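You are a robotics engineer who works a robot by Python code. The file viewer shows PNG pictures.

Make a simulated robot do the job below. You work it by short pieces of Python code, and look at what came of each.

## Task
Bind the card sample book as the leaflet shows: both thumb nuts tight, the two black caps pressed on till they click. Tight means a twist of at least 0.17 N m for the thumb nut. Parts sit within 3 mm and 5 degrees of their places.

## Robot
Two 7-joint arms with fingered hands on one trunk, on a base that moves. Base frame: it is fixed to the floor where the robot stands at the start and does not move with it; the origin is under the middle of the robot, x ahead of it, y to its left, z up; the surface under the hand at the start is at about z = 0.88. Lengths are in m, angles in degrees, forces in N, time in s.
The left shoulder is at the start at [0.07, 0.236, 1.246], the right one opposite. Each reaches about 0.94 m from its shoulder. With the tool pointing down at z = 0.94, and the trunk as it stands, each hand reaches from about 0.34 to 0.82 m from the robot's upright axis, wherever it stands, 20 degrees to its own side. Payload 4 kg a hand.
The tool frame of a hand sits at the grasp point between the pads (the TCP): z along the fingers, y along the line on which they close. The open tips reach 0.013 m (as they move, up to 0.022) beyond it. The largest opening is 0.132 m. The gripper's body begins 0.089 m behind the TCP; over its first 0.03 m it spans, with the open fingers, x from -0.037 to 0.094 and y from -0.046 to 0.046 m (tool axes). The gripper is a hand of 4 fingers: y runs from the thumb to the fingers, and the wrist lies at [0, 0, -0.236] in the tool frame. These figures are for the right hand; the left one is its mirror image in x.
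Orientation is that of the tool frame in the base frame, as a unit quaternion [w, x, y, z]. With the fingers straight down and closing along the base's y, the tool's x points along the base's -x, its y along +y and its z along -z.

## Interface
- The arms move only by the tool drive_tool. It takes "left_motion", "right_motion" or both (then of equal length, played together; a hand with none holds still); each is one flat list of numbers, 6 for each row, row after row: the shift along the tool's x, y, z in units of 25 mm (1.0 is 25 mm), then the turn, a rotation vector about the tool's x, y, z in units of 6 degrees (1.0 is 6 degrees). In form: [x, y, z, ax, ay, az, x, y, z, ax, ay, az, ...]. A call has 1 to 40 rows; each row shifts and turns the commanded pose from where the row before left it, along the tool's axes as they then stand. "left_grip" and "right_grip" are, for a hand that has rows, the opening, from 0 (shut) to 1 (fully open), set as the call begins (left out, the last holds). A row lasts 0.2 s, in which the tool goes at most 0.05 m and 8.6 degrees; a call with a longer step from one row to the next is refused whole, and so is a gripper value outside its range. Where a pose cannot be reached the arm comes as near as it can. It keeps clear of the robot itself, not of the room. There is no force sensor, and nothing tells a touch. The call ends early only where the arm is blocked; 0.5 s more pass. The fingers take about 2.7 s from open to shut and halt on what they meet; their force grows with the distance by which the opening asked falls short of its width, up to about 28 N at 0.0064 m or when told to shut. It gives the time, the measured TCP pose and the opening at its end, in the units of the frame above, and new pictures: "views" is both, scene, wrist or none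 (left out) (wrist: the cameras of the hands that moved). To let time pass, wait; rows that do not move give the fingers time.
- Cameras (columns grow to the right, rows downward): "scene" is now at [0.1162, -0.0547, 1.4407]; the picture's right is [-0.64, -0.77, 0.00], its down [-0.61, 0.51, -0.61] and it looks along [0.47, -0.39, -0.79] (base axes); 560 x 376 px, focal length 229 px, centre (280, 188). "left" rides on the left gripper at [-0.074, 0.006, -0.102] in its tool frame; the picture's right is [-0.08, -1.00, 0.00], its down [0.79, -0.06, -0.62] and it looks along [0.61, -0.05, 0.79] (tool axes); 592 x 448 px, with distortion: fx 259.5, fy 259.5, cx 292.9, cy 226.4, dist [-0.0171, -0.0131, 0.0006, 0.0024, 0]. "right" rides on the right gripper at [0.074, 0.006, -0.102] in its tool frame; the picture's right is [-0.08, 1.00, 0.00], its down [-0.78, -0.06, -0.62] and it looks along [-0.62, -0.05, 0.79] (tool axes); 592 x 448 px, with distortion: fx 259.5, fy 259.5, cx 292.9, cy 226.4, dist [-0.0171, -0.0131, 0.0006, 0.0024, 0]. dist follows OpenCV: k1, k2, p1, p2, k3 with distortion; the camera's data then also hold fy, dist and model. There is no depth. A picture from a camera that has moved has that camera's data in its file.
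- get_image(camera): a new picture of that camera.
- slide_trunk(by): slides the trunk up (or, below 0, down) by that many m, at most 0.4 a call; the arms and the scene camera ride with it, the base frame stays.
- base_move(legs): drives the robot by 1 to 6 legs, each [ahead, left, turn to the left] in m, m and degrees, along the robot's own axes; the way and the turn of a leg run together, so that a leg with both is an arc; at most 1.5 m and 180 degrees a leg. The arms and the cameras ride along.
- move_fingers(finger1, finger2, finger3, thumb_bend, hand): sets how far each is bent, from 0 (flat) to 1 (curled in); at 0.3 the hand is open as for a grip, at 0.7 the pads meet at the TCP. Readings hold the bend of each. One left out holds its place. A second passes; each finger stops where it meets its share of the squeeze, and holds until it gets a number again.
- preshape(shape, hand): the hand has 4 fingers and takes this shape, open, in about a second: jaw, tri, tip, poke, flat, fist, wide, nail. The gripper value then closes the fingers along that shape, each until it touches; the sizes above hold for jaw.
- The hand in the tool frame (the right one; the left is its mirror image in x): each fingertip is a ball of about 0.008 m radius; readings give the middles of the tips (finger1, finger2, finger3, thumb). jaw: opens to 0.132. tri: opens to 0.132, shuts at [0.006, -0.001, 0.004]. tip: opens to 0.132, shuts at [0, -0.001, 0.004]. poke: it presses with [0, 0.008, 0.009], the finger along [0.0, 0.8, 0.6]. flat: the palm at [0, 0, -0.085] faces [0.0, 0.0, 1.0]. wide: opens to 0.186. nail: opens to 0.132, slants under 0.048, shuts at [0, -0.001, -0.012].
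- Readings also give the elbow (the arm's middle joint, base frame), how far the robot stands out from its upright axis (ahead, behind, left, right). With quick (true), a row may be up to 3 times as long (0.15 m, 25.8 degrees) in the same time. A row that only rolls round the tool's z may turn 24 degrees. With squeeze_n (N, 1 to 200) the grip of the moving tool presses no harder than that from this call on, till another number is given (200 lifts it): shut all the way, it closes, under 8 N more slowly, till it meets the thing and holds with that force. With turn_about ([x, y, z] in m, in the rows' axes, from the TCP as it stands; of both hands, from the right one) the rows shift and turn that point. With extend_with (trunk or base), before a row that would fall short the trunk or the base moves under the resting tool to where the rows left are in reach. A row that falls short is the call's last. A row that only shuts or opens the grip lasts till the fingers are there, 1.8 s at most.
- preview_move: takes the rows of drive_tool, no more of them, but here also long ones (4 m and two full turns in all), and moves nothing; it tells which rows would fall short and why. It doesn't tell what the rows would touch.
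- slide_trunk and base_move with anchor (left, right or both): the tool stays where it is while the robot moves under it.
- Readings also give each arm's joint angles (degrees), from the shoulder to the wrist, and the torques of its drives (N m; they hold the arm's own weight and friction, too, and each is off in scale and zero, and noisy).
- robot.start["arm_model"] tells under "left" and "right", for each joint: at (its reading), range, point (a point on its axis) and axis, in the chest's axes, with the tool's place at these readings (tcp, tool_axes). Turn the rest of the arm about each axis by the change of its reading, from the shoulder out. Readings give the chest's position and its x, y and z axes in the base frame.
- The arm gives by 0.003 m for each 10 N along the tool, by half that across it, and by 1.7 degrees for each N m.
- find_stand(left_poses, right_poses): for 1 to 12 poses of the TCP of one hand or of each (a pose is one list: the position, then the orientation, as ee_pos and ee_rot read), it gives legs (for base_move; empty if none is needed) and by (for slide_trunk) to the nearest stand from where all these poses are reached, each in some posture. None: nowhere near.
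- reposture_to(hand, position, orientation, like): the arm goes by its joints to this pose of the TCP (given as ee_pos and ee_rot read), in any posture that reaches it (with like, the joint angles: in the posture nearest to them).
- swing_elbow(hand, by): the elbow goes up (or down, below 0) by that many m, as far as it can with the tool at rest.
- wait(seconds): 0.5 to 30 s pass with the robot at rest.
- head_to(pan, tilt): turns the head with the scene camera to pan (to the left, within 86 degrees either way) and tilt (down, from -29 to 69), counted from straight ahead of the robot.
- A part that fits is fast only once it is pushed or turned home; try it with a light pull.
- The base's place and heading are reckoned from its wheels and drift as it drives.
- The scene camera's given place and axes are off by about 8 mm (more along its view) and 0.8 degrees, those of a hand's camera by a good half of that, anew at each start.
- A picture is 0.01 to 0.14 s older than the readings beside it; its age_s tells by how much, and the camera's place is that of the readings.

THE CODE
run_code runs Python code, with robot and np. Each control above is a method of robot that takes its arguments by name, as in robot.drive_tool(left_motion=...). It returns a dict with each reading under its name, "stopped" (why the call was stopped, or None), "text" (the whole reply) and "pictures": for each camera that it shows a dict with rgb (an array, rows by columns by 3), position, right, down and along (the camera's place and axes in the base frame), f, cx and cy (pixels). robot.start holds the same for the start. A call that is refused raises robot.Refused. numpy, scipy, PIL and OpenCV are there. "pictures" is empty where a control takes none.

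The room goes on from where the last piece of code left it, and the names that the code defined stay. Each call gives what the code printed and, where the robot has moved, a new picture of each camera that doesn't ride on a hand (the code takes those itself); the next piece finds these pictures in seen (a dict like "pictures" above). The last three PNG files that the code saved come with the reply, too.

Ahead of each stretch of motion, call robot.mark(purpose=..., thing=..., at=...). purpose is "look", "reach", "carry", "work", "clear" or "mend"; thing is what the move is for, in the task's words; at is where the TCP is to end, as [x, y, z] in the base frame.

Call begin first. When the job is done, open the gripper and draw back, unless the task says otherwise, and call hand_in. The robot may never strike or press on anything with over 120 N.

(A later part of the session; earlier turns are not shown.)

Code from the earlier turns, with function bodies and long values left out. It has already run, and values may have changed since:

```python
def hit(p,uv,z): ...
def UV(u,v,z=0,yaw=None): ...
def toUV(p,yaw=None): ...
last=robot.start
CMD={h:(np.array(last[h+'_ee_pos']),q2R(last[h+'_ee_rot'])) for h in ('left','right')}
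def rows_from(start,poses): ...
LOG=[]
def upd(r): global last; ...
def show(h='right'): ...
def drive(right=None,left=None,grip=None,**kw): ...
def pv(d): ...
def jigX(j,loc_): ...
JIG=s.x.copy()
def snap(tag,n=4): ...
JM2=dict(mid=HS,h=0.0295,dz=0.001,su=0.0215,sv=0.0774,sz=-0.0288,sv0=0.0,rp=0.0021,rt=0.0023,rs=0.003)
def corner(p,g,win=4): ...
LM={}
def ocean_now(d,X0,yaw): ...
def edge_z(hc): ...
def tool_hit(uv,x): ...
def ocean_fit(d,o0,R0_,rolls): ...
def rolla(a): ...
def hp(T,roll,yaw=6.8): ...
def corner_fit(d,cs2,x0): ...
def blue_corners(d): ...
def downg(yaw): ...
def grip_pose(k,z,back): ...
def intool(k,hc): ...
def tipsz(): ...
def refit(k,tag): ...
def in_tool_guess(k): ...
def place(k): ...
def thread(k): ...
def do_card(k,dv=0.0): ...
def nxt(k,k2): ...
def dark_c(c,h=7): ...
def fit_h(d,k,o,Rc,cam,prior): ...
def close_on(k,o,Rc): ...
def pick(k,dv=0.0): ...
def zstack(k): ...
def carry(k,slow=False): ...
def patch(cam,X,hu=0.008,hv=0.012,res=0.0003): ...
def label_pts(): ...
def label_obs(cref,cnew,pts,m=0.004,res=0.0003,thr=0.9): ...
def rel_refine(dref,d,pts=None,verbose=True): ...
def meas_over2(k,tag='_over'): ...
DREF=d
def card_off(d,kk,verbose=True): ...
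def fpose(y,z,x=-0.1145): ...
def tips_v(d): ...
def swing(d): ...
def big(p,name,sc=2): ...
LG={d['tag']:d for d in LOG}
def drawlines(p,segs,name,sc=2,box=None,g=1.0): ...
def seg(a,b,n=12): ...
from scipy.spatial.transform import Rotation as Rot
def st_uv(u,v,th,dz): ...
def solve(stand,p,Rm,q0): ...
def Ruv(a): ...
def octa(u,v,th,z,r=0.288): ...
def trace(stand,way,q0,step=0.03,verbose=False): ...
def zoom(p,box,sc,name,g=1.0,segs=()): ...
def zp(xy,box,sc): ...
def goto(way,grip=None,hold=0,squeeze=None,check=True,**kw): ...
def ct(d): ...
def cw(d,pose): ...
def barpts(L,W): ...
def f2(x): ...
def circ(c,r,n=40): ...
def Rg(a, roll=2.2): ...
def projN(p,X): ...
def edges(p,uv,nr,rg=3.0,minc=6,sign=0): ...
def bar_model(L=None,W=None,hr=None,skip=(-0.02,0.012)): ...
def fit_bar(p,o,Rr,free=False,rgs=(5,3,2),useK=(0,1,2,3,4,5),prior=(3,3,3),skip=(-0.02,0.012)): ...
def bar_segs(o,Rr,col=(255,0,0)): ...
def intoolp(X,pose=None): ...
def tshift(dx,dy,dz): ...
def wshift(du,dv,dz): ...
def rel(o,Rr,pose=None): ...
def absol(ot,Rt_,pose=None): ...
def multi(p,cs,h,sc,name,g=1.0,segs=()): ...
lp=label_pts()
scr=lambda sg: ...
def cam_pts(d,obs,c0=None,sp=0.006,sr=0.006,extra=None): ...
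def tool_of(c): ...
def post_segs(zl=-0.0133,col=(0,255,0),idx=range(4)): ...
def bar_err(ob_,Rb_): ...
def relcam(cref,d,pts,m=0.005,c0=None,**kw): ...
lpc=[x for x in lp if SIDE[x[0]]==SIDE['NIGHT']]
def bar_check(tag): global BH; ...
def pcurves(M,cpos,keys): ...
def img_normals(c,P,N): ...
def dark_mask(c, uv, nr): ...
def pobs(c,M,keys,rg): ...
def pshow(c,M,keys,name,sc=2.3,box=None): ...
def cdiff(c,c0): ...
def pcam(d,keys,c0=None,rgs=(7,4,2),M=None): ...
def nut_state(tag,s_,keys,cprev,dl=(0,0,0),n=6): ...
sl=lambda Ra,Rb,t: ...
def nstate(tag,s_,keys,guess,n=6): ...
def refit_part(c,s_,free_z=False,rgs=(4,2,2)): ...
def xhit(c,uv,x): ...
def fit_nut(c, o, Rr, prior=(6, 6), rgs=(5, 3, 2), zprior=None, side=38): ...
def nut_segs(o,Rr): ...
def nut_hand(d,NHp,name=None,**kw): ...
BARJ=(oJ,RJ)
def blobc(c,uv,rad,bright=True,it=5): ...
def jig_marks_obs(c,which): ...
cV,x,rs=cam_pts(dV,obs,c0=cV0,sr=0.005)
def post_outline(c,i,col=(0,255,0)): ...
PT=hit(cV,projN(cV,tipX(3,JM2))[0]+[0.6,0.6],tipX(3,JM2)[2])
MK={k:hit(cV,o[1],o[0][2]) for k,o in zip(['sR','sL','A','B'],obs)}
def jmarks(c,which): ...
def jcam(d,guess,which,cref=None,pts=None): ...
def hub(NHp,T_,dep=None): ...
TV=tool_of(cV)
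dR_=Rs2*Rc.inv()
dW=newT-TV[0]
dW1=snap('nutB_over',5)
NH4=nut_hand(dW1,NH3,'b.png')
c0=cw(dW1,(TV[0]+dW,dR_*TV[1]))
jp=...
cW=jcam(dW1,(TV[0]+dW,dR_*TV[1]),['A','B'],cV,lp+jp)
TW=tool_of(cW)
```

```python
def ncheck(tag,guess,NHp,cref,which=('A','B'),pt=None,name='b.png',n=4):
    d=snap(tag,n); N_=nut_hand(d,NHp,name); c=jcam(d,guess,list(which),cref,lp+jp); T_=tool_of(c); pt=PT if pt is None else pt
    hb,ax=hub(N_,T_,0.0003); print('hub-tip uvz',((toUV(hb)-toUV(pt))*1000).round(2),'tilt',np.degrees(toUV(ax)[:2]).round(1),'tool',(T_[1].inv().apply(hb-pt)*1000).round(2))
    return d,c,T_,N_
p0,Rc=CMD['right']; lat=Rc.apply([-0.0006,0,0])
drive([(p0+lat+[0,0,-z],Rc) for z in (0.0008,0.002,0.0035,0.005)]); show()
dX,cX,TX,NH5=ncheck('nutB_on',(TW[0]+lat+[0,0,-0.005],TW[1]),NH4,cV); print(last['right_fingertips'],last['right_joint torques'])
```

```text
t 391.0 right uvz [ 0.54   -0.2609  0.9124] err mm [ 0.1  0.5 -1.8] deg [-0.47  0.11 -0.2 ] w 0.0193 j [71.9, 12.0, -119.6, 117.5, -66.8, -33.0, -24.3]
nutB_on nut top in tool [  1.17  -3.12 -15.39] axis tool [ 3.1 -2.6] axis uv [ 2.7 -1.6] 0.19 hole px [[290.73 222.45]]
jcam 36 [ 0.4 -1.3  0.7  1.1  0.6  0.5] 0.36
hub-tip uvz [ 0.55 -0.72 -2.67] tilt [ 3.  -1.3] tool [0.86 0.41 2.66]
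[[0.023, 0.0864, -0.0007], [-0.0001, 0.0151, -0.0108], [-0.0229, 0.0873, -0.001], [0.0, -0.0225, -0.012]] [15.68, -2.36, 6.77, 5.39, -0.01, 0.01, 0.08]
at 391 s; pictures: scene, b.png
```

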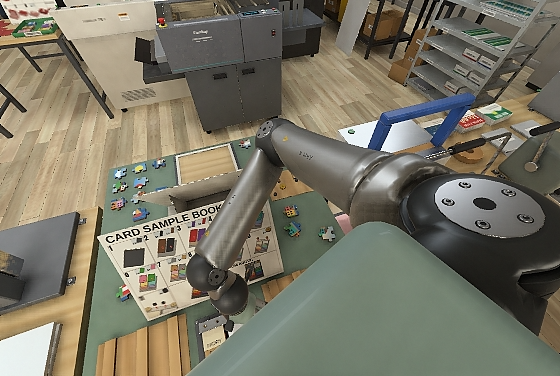

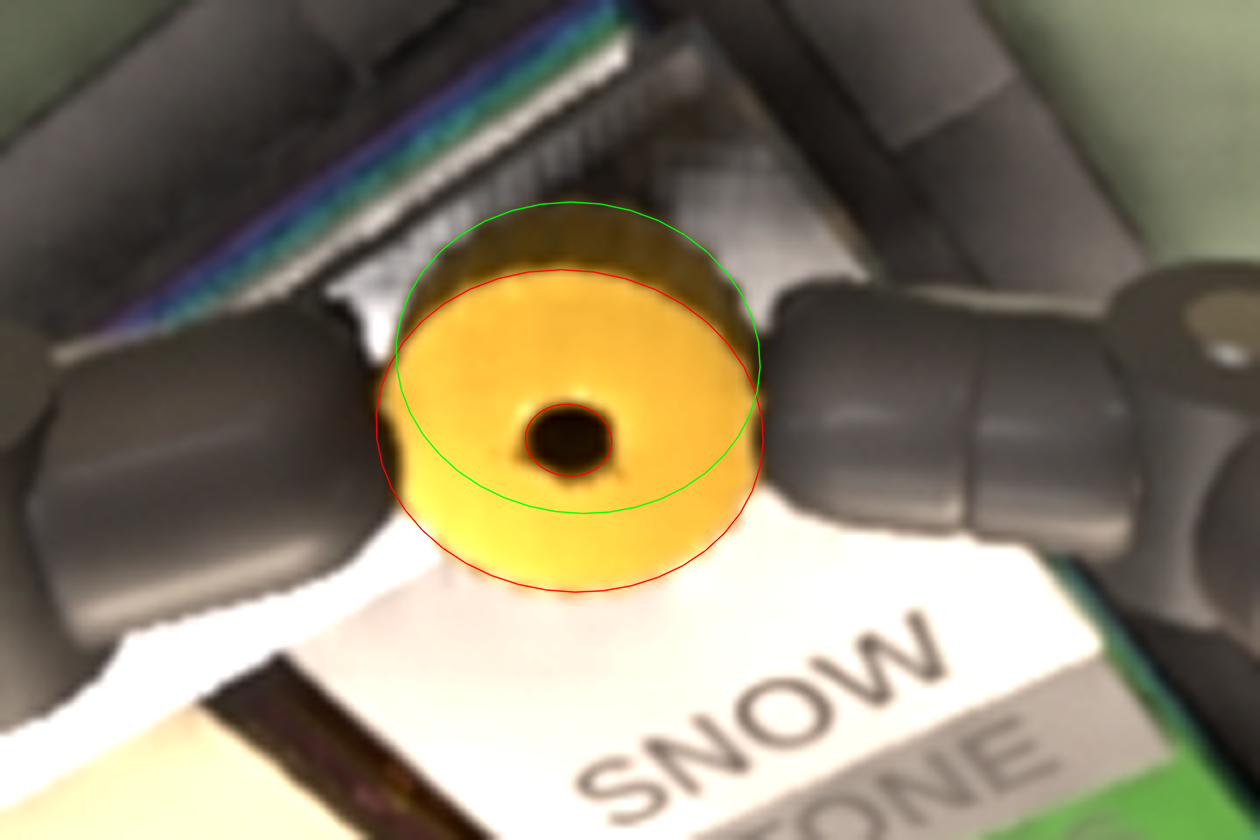

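```python
p0,Rc=CMD['right']; lat=Rc.apply([-0.0009,-0.0002,0])
drive([(p0+lat+[0,0,-z],Rc) for z in (0.0008,0.002,0.003)]); show()
dY,cY,TY,NH6=ncheck('nutB_on2',(TX[0]+lat+[0,0,-0.003],TX[1]),NH5,cV); print(last['right_fingertips'],last['right_joint torques'])
big(dY['p'],'a.png',2.3)
```

```text
t 391.9 right uvz [ 0.5397 -0.2609  0.9103] err mm [ 0.6 -0.1 -0.9] deg [-0.47  0.11 -0.2 ] w 0.0195 j [71.6, 11.9, -119.7, 117.2, -66.5, -33.2, -24.6]
nutB_on2 nut top in tool [  1.2   -2.99 -15.46] axis tool [-0.6 -3.4] axis uv [-0.   1.1] 0.2 hole px [[291.01 222.48]]
jcam 36 [-0.1  0.6 -0.9 -1.   0.5  0.8] 0.31
hub-tip uvz [ 0.42 -0.73 -4.48] tilt [0.3 1.3] tool [0.76 0.56 4.46]
[[0.023, 0.0864, -0.0007], [-0.0001, 0.0151, -0.0108], [-0.0229, 0.0873, -0.001], [0.0, -0.0225, -0.012]] [15.56, -2.02, 6.39, 5.27, -0.26, 0.17, 0.08]
at 392 s; pictures: scene, b.png, a.png
```

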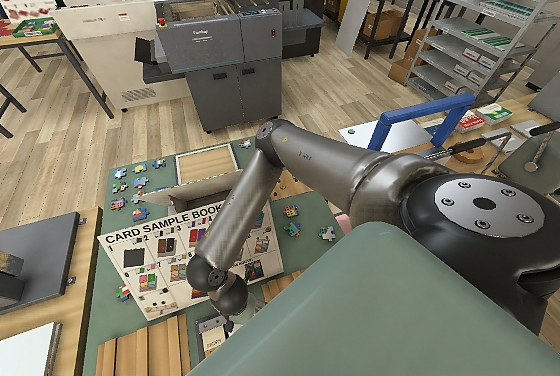

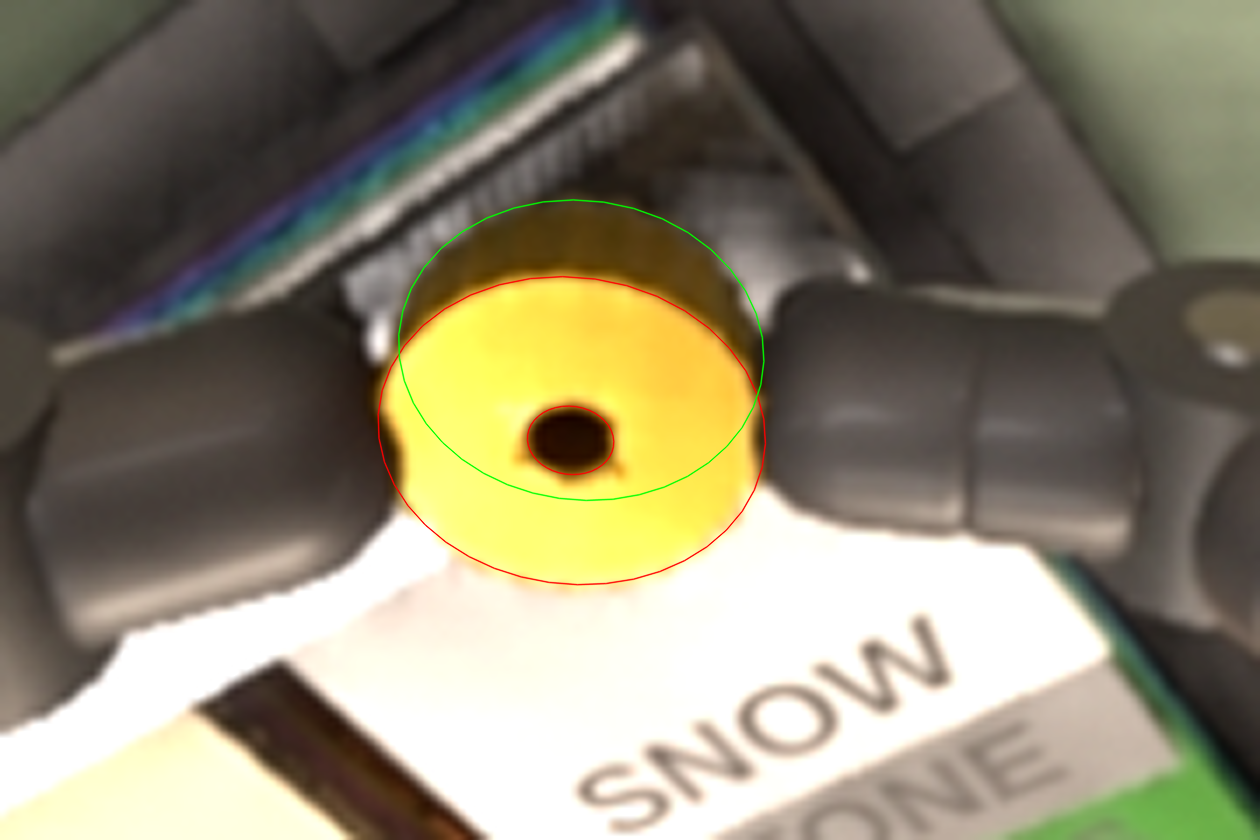

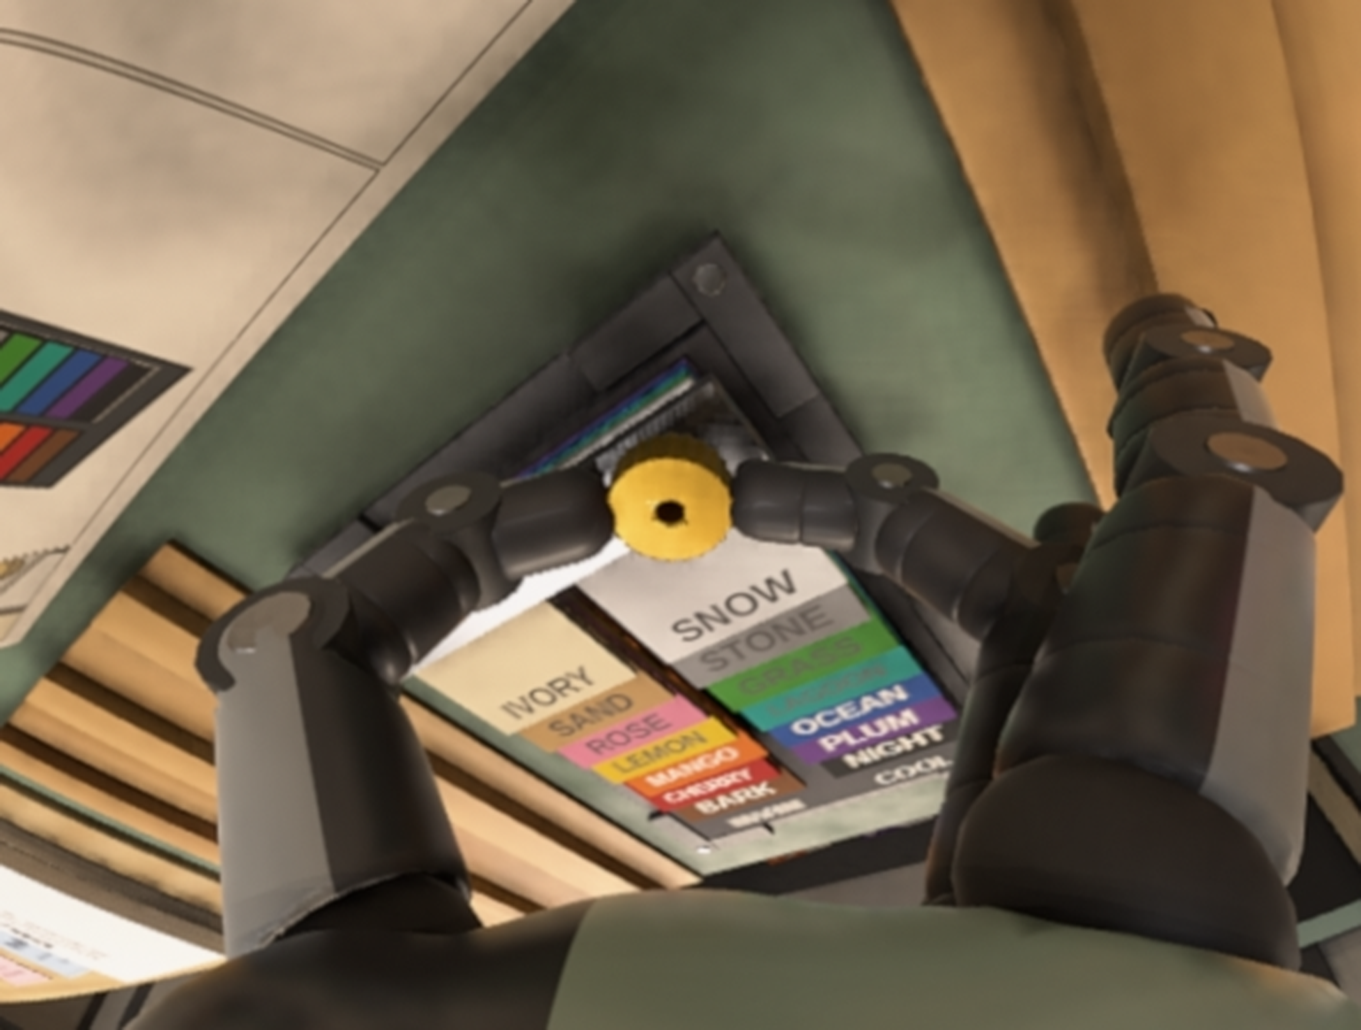

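```python
robot.mark(purpose='work',thing='thumb nut',at=[float(x) for x in CMD['right'][0]])
r=upd(robot.move_fingers(finger1=0.0,finger3=0.0,hand='right')); show(); print(r['right_fingertips'],r['right_bend'],r['right_shape'])
dZ,cZ,TZ,NH7=ncheck('nutB_flat',TY,NH6,cV); big(dZ['p'],'a.png',2.3)
```

```text
t 392.8 right uvz [ 0.5398 -0.2609  0.9102] err mm [ 0.7 -0.1 -1. ] deg [-0.47  0.11 -0.2 ] w 0.1027 j [71.6, 11.9, -119.8, 117.2, -66.6, -33.2, -24.6]
[[0.0231, 0.0932, -0.0054], [-0.0001, 0.0151, -0.0108], [-0.0235, 0.0929, -0.0055], [0.0, -0.0225, -0.012]] [0.11, 0.71, 0.11, 0.51] fingers
nutB_flat nut top in tool [  1.34  -3.   -16.1 ] axis tool [-2.1 -2.8] axis uv [-1.6  1.4] 0.24 hole px [[290.95 223.11]]
jcam 36 [ 0.2 -0.4  0.4  0.2  0.2 -0. ] 0.29
hub-tip uvz [ 0.81 -1.09 -4.36] tilt [-1.2  1.7] tool [1.28 0.64 4.34]
at 393 s; pictures: scene, b.png, a.png
```

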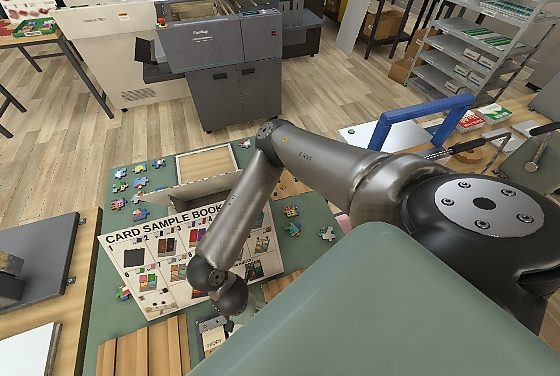

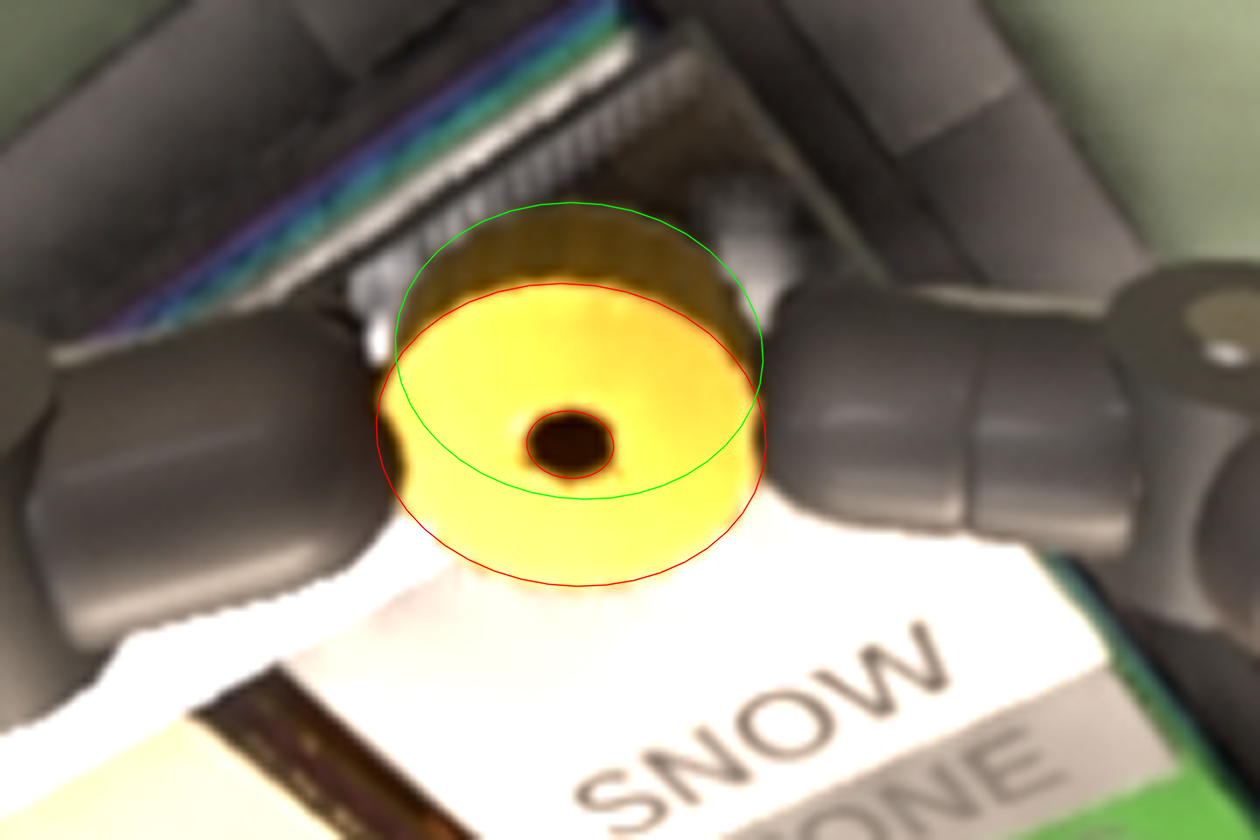

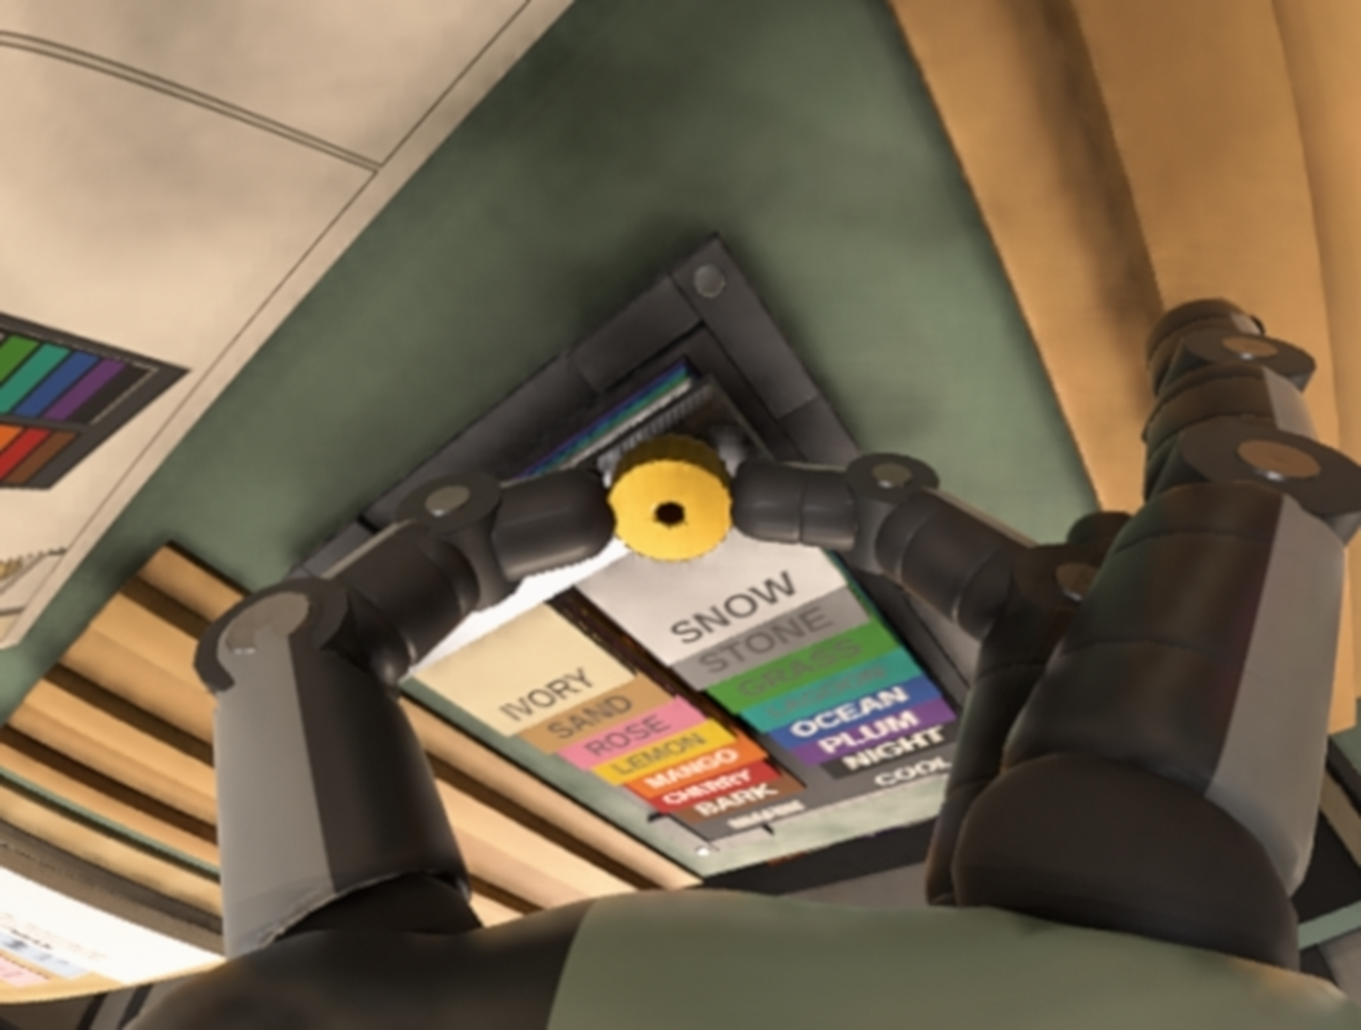

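```python
def turn_rows(pivot_tool,deg,dz,step=8.2,ease=True):
    p0,Rc=CMD['right']; C_=p0+Rc.apply(pivot_tool); n=int(np.ceil(abs(deg)/step))+(1 if ease else 0)
    w=np.ones(n); 
    if ease and n>2: w[0]=w[-1]=0.5
    ts=np.cumsum(w)/w.sum(); ps=[]
    for t in ts:
        Rr=Rot.from_euler('z',-deg*t,degrees=True)
        ps.append((C_+Rr.apply(p0-C_)+[0,0,dz*t],Rr*Rc))
    return ps
def carry_guess(T_,cmd0):   # vision pose carried along with the commanded change
    p1,R1=CMD['right']; dR=R1*cmd0[1].inv(); return (T_[0]+p1-cmd0[0],dR*T_[1])
PIV=np.array([0.0008,-0.0027,-0.011])
cmd0=CMD['right']; ps=turn_rows(PIV,120,-0.001)
print(robot.preview_move(right_motion=rows_from(CMD['right'],ps))['text'][:40])
drive(ps); show(); print(last['right_fingertips'],last['right_bend'],last['right_joint torques'])
d1=snap('nutB_t1',5); big(d1['p'],'a.png',2.3); N8=nut_hand(d1,NH7,'b.png')
g=carry_guess(TZ,cmd0); c1=jcam(d1,g,[],cV,lp+jp); T1_=tool_of(c1); hb,ax=hub(N8,T1_,0.0003); print(((toUV(hb)-toUV(PT))*1000).round(2),np.degrees(toUV(ax)[:2]).round(1))
```

```text
every row is in reach
right fingertips a
t 396.4 right uvz [ 0.539  -0.257   0.9104] err mm [-1.7 -0.1  0.2] deg [-0.34  0.12 -0.02] w 0.1038 j [71.3, 8.3, -118.1, 113.6, -71.5, -28.7, 97.8]
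[[0.0229, 0.094, -0.0061], [-0.0001, 0.0151, -0.0108], [-0.0229, 0.0949, -0.0066], [0.0, -0.0225, -0.012]] [0.1, 0.71, 0.09, 0.51] [15.27, -2.87, 7.47, 5.58, -0.1, 0.26, 0.16]
nutB_t1 nut top in tool [  1.51  -3.08 -15.83] axis tool [-1.2 -1.5] axis uv [0.6 1.5] 0.24 hole px [[290.75 222.44]]
Traceback (most recent call last):
  File "code226", line 18, in jcam
    c,x,rs=cam_pts(d,o,c0=c0,sp=0.002,sr=0.004)
           ~~~~~~~^^^^^^^^^^^^^^^^^^^^^^^^^^^^^
  File "code204", line 8, in cam_pts
    so=least_squares(f,np.zeros(6),x_scale=1e-3,loss='soft_l1')
  File "code204", line 6, in f
    c=adj(c0,x); return np.r_[((projN(c,X)-U)*W[:,None]).ravel(),x[:3]/sr0[0],x[3:]/sr0[1]]
                                ~~~~~^^^^^
  File "code197", line 6, in projN
    c=(X-p['position'])@M; x=c[:,0]/c[:,2]; y=c[:,1]/c[:,2]
       ~^~~~~~~~~~~~~~
ValueError: operands could not be broadcast together with shapes (1,0) (3,)
at 396 s; pictures: scene, a.png, b.png
```

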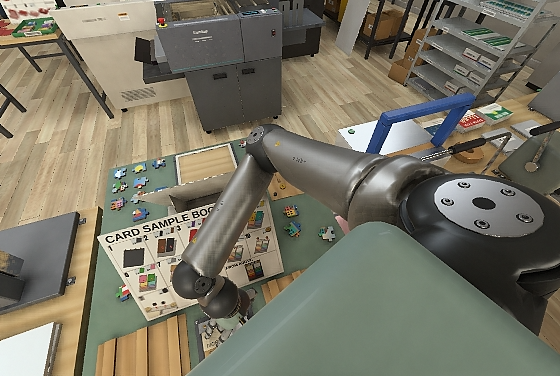

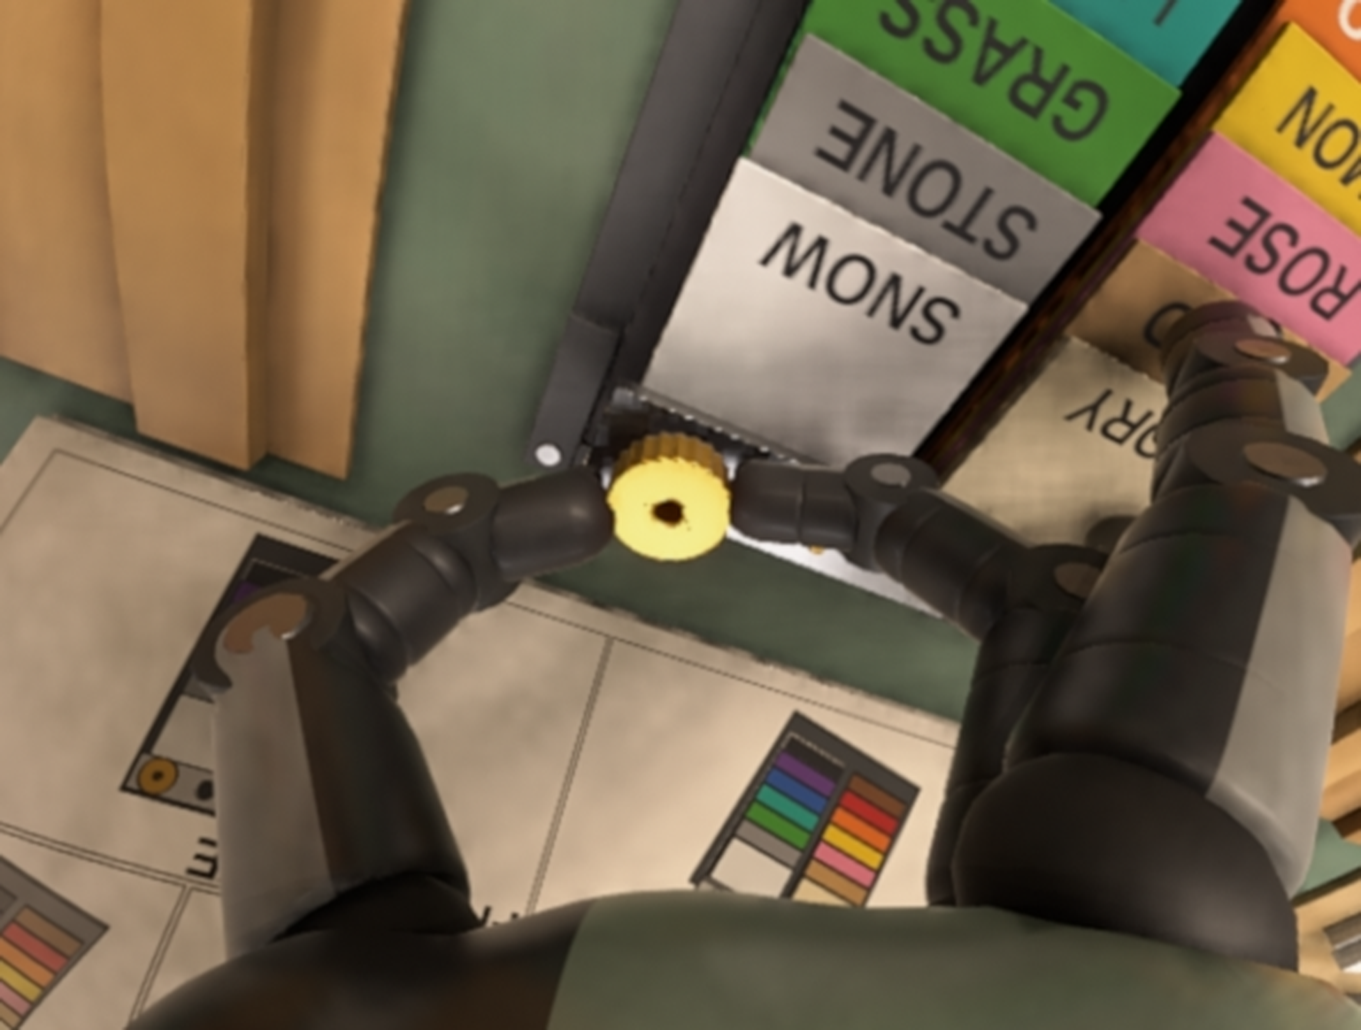

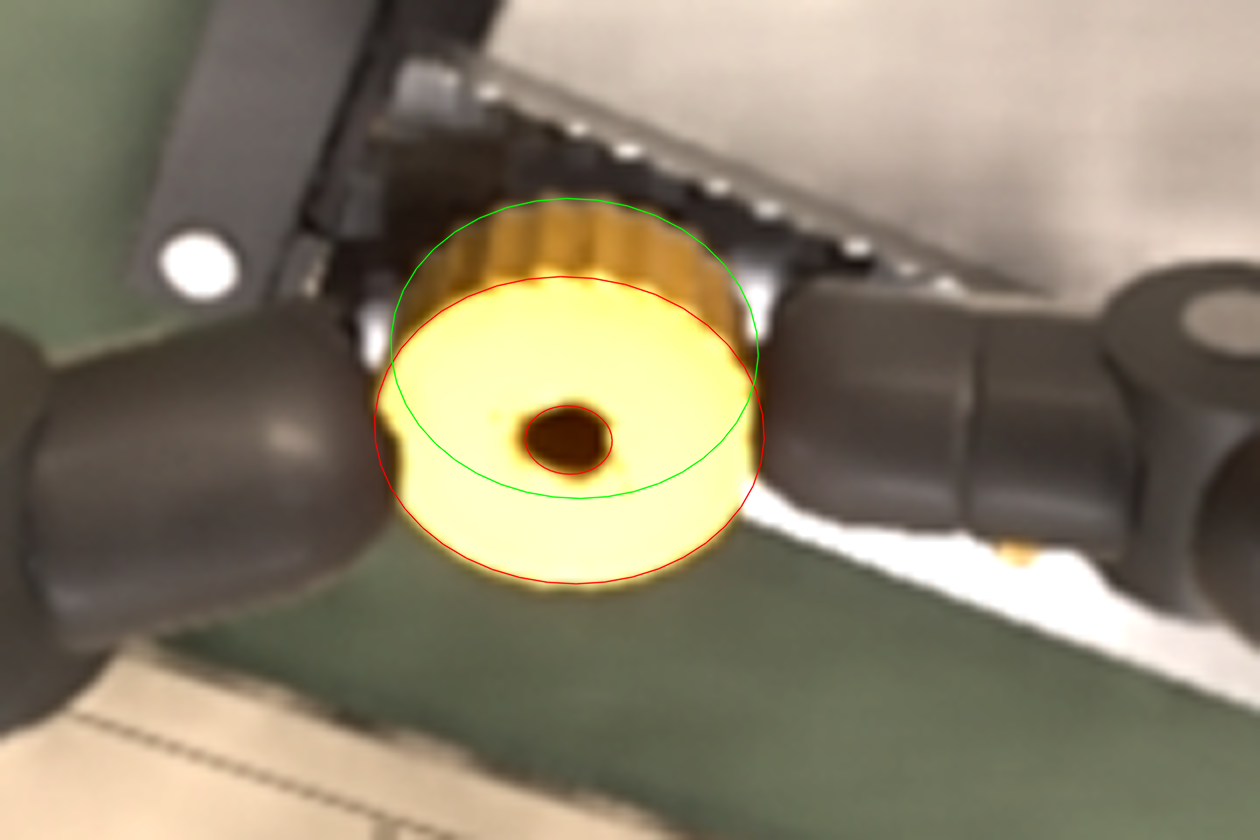

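```python
def jabs(d,guess,which,pts=None,cref=None,sp=0.003):
    c0=cw(d,guess); c=c0
    for it in range(2):
        o=[]
        for k in which:
            try:
                X=scr(-1 if k=='sR' else 1) if k[0]=='s' else LM[k]; g=projN(c,X)[0]
                if not(12<g[0]<580 and 12<g[1]<436): continue
                uv=blobc(c,g,0.003*259.5/((X-c['position'])@c['along'])) if k[0]=='s' else np.array(corner(c,g),float).ravel()
                if np.all(np.isfinite(uv)) and np.linalg.norm(uv-g)<7: o.append((X,uv,1/0.3))
            except Exception as e: pass
        nm=len(o)
        if cref is not None: o=o+[(X,uv,1/0.7) for k,X,uv in label_obs(cref,c,pts,m=0.003)]
        c,x,rs=cam_pts(d,o,c0=c0,sp=sp,sr=0.004)
    print('jabs',nm,len(o),(x*1000).round(1),rs[:nm].round(1).tolist(),np.abs(rs).max().round(2)); return c
c1=jabs(d1,g,['sR','A','B','C'],lpc,pv(DREF)); T1_=tool_of(c1)
hb,ax=hub(N8,T1_,0.0); print(((toUV(hb)-toUV(PT))*1000).round(2),np.degrees(toUV(ax)[:2]).round(1),'TCP',toUV(T1_[0]),'vs cmd',toUV(T1_[0]-CMD['right'][0])*1000)
print('spare tips',[toUV(T1_[0]+T1_[1].apply(t)) for t in last['right_fingertips']])
print([(k,((toUV(hit(c1,uv,X[2]))-toUV(X))[:2]*1000).round(1).tolist()) for k,X,uv in label_obs(pv(LG['square2']),c1,lp,m=0.004)])
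cZa=jabs(dZ,TZ,['A','B'],lpc,pv(DREF)); print('before',toUV(tool_of(cZa)[0]),toUV(TZ[0]))
```

```text
jabs 4 5 [ 0.4  0.2  1.2 -1.4 -0.4 -0.3] [[2.0, 0.9], [-0.1, -0.1], [0.0, 0.0], [-0.3, -0.2]] 2.01
[ 0.27 -0.82 -6.11] [0.6 1. ] TCP [ 0.5448 -0.2589  0.9086] vs cmd [ 4.0864 -1.9225 -1.6565]
spare tips [array([ 0.4808, -0.1861,  0.9112]), array([ 0.5376, -0.2452,  0.9188]), array([ 0.521 , -0.164 ,  0.9118]), array([ 0.555 , -0.2785,  0.9214])]
[('ROSE', [0.8, 0.3])]
jabs 2 13 [-1.4 -1.7  0.2 -3.9  4.6 -3.7] [[0.1, -0.4], [-0.0, 0.8]] 0.78
before [ 0.5436 -0.2632  0.9095] [ 0.5424 -0.2634  0.9103]
at 396 s; pictures: none, as the robot has not moved
```

```python
p0,Rc=CMD['right']; cmd0=CMD['right']
drive([(p0+[0,0,z],Rc) for z in (0.0005,0.007,0.017,0.026)],None,0.032/0.132); show(); print(last['right_shape'],last['right_fingertips'],last['right_bend'])
d2=snap('nutB_rel1',6); big(d2['p'],'a.png',2.3)
c2=jabs(d2,carry_guess(T1_,cmd0),['sR','A','B','C'],lpc,pv(DREF)); T2_=tool_of(c2)
o,Rr,e=fit_nut(c2,PT+[0,0,0.006],Rot.identity(),side=5); print('nut top - tip',((toUV(o)-toUV(PT))*1000).round(2),np.degrees(Rr.as_rotvec()).round(1),e)
cc=projN(c2,o)[0].round().astype(int); zoom(c2,(cc[0]-70,cc[1]-55,cc[0]+110,cc[1]+55),7,'b.png',1.2,nut_segs(o,Rr))
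```

```text
t 398.7 right uvz [ 0.5403 -0.2565  0.9354] err mm [-0.4  0.5 -0.8] deg [-0.34  0.13  0.09] w 0.0322 j [76.8, 6.7, -119.2, 117.8, -71.1, -25.1, 102.7]
nail [[0.0228, 0.1014, -0.0123], [-0.0002, 0.0234, -0.0112], [-0.0231, 0.1022, -0.0118], [0.0003, -0.0261, -0.0121]] [0.0, 0.65, 0.02, 0.5]
jabs 4 6 [ 0.4 -0.6  1.4 -1.4  5.9 -6.8] [[-0.0, -0.7], [0.2, 0.2], [0.8, -0.2], [-0.2, -0.0]] 1.15
nut top - tip [0.86 0.28 5.04] [ 0.3  0.2 -0. ] 0.23151836982434748
at 399 s; pictures: scene, a.png, b.png
```

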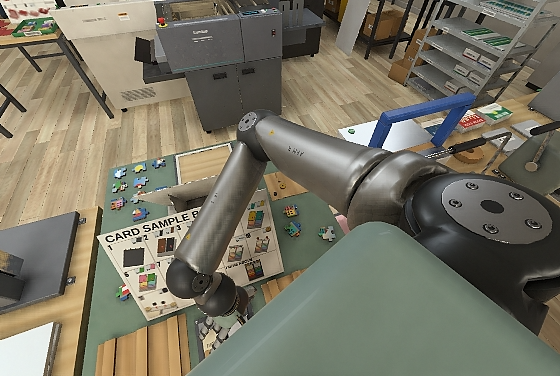

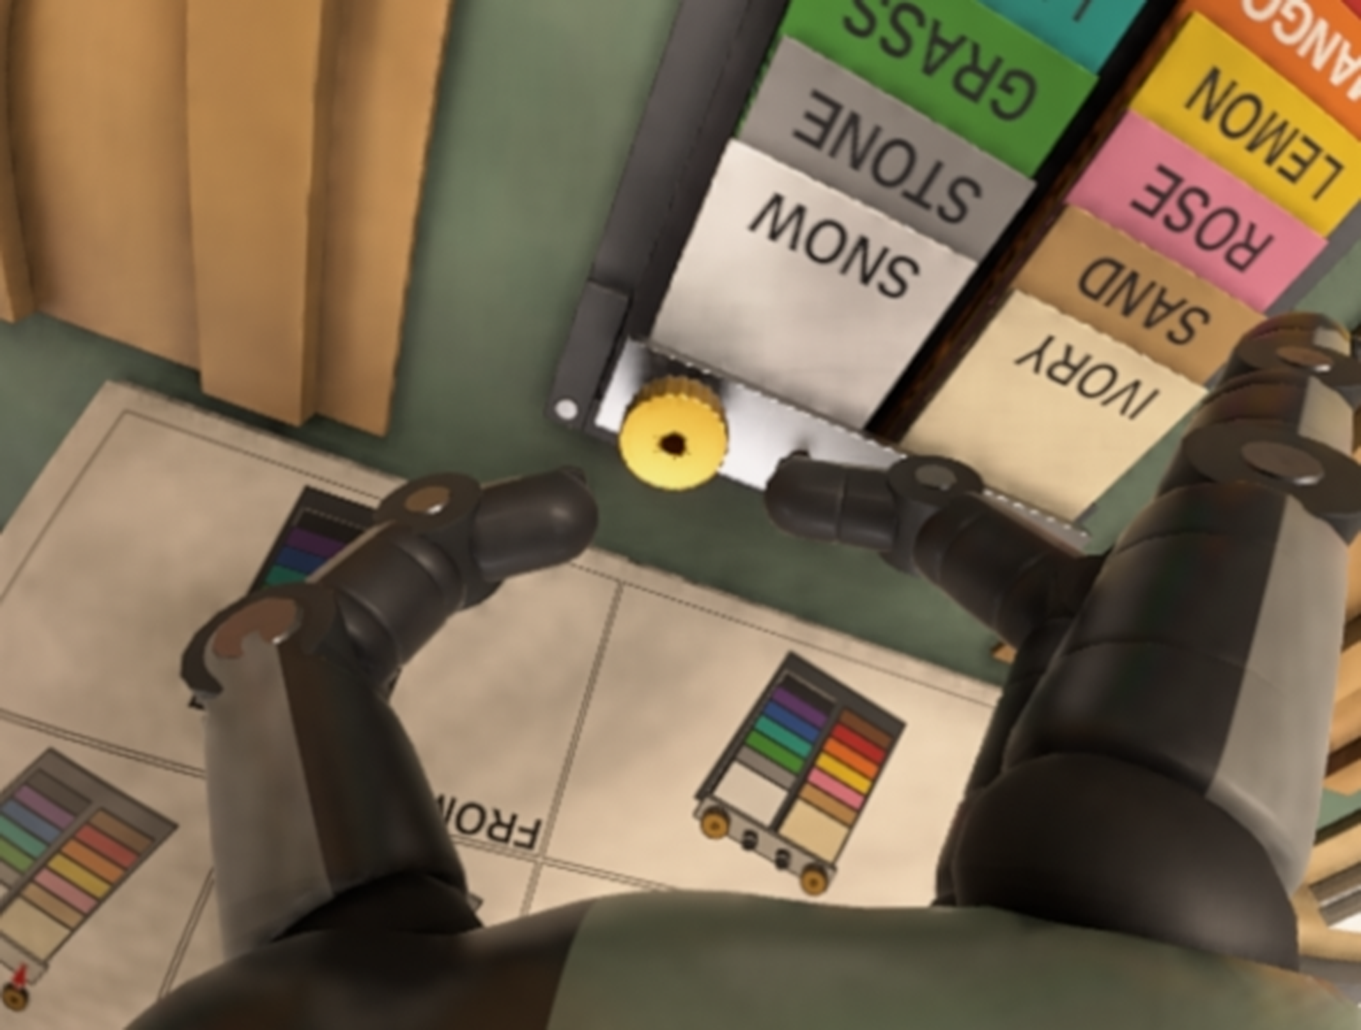

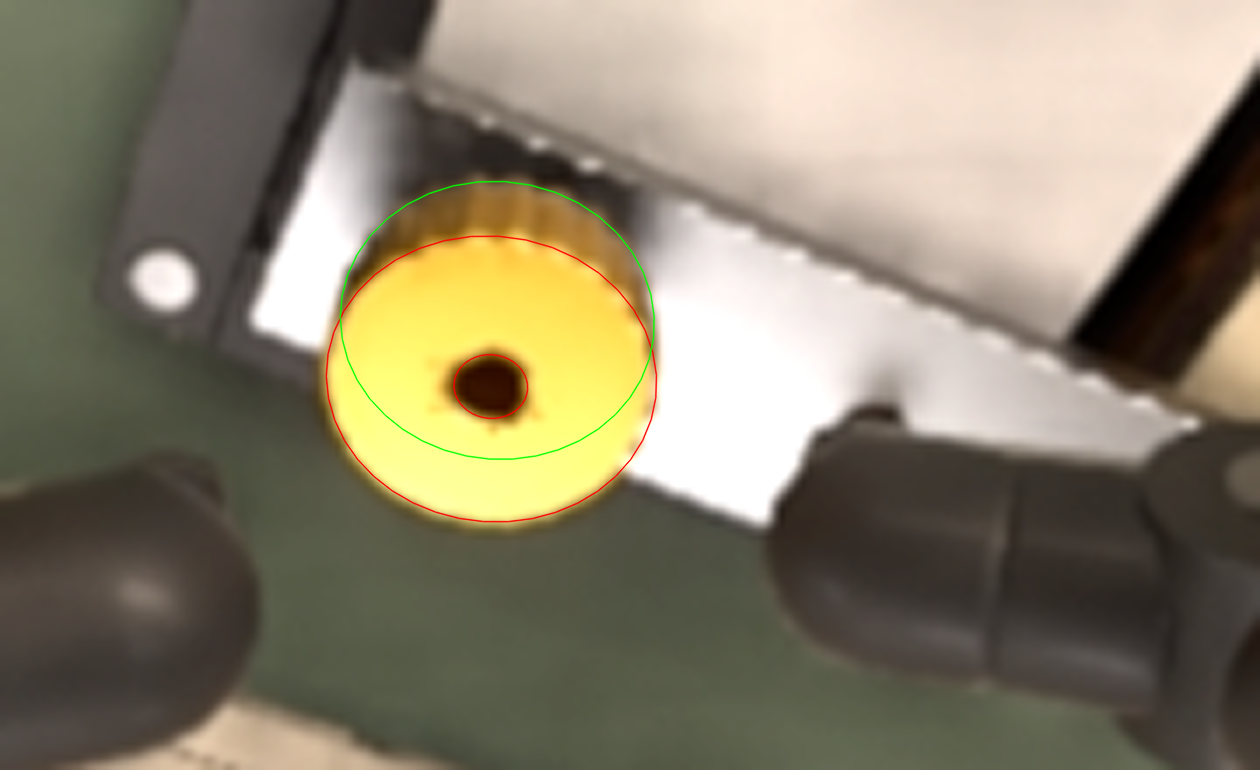

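```python
t7=[(d['tag'],d['st']['right_joint torques'][6],d['st']['right_joint angles'][6]) for d in LOG]
a=np.array([t[1] for t in t7[:172]]); print(a.mean(),a.std(),np.percentile(a,[1,10,50,90,99]))
print(t7[172:])
```

```text
0.10296511627906978 0.02917347779031201 [0.05   0.06   0.1    0.14   0.1529]
[('pre_base', 0.07, -30.3), ('post_base', 0.08, -30.1), ('bar_pre', 0.13, -52.7), ('bar_open', 0.13, -53.2), ('bar_grip', 0.1, -53.3), ('bar_lift', 0.06, -51.2), ('bar_hov', 0.1, 38.8), ('bar_over', 0.14, 33.4), ('bar_over2', 0.14, 33.5), ('bar_in', 0.14, 32.5), ('bar_rel', 0.06, 35.0), ('nutB_pre', 0.15, -53.5), ('nutB_open', 0.14, -54.0), ('nutB_open2', 0.13, -53.9), ('nail_open', 0.11, -65.1), ('nutB_open3', 0.1, -65.7), ('nutB_pre4', 0.05, -119.4), ('nutB_open4', 0.1, -111.1), ('nutB_open5', 0.09, -111.1), ('nutB_open6', 0.13, -110.7), ('nutB_grip', 0.09, -110.7), ('nutB_lift', 0.14, -102.9), ('nutB_hov', 0.07, -20.6), ('nutB_over', 0.06, -23.4), ('nutB_on', 0.08, -24.3), ('nutB_on2', 0.08, -24.6), ('nutB_flat', 0.09, -24.6), ('nutB_t1', 0.16, 97.8), ('nutB_rel1', 0.09, 102.7)]
at 399 s; pictures: none, as the robot has not moved
```

```python
NTOP=PT+[0,0,0.0055]
cmd0=CMD['right']; OFFJ=T2_[0]-cmd0[0]; print(toUV(OFFJ)*1000, toUV(TZ[0]-UV(0.5391,-0.2608,0.9112))*1000)
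OFFJ=UV(0.0034,-0.0018,-0.001)
GT=np.array([0,-0.0017,0.0042])
Rk=Rg(198,1.6); Tk=NTOP+[0,0,-0.0025]-Rk.apply(GT)-OFFJ
robot.mark(purpose='reach',thing='thumb nut',at=[float(x) for x in Tk])
r=upd(robot.preshape(shape='tip',hand='right'))
p0,Rc=CMD['right']; p1=p0+[0,0,0.004]; ps=[(p1,Rc)]
Rr=Rc
for a in (14,23.5,23.5,23.5,23.5,23.5,23.5):
    Rr=Rr*Rot.from_euler('z',-a,degrees=True); ps.append((p1,Rr))
for a,b in [(0.5,0.1),(1,0.3),(1,0.5)]: ps.append((p1+(Tk-p1)*np.array([a,a,b]),sl(Rr,Rk,a)))
print(robot.preview_move(right_motion=rows_from(CMD['right'],ps))['text'][:40])
drive(ps,None,0.040/0.132); show(); print(last['right_fingertips'])
d3=snap('nutB_pre5',6); c3=cw(d3,(CMD['right'][0]+OFFJ,CMD['right'][1]))
zoom(c3,None,2.3,'a.png',1.0,nut_segs(NTOP,Rot.identity())+bar_segs(*BARJ)+[([MK[k]],(255,0,0)) for k in MK])
```

```text
[ 4.1583 -0.8132 -3.102 ] [ 3.3023 -2.6176 -0.852 ]
every row is in reach
right fingertips a
t 402.3 right uvz [ 0.5404 -0.2592  0.9336] err mm [-0.8  1.7  0. ] deg [-0.28  0.13  0.31] w 0.0396 j [87.1, 0.7, -130.3, 119.7, -56.6, -20.6, -64.6]
[[0.0228, 0.1014, -0.0123], [0.0, 0.0279, 0.0056], [-0.0233, 0.1015, -0.0114], [0.0002, -0.0303, 0.0044]]
at 402 s; pictures: scene, a.png
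```

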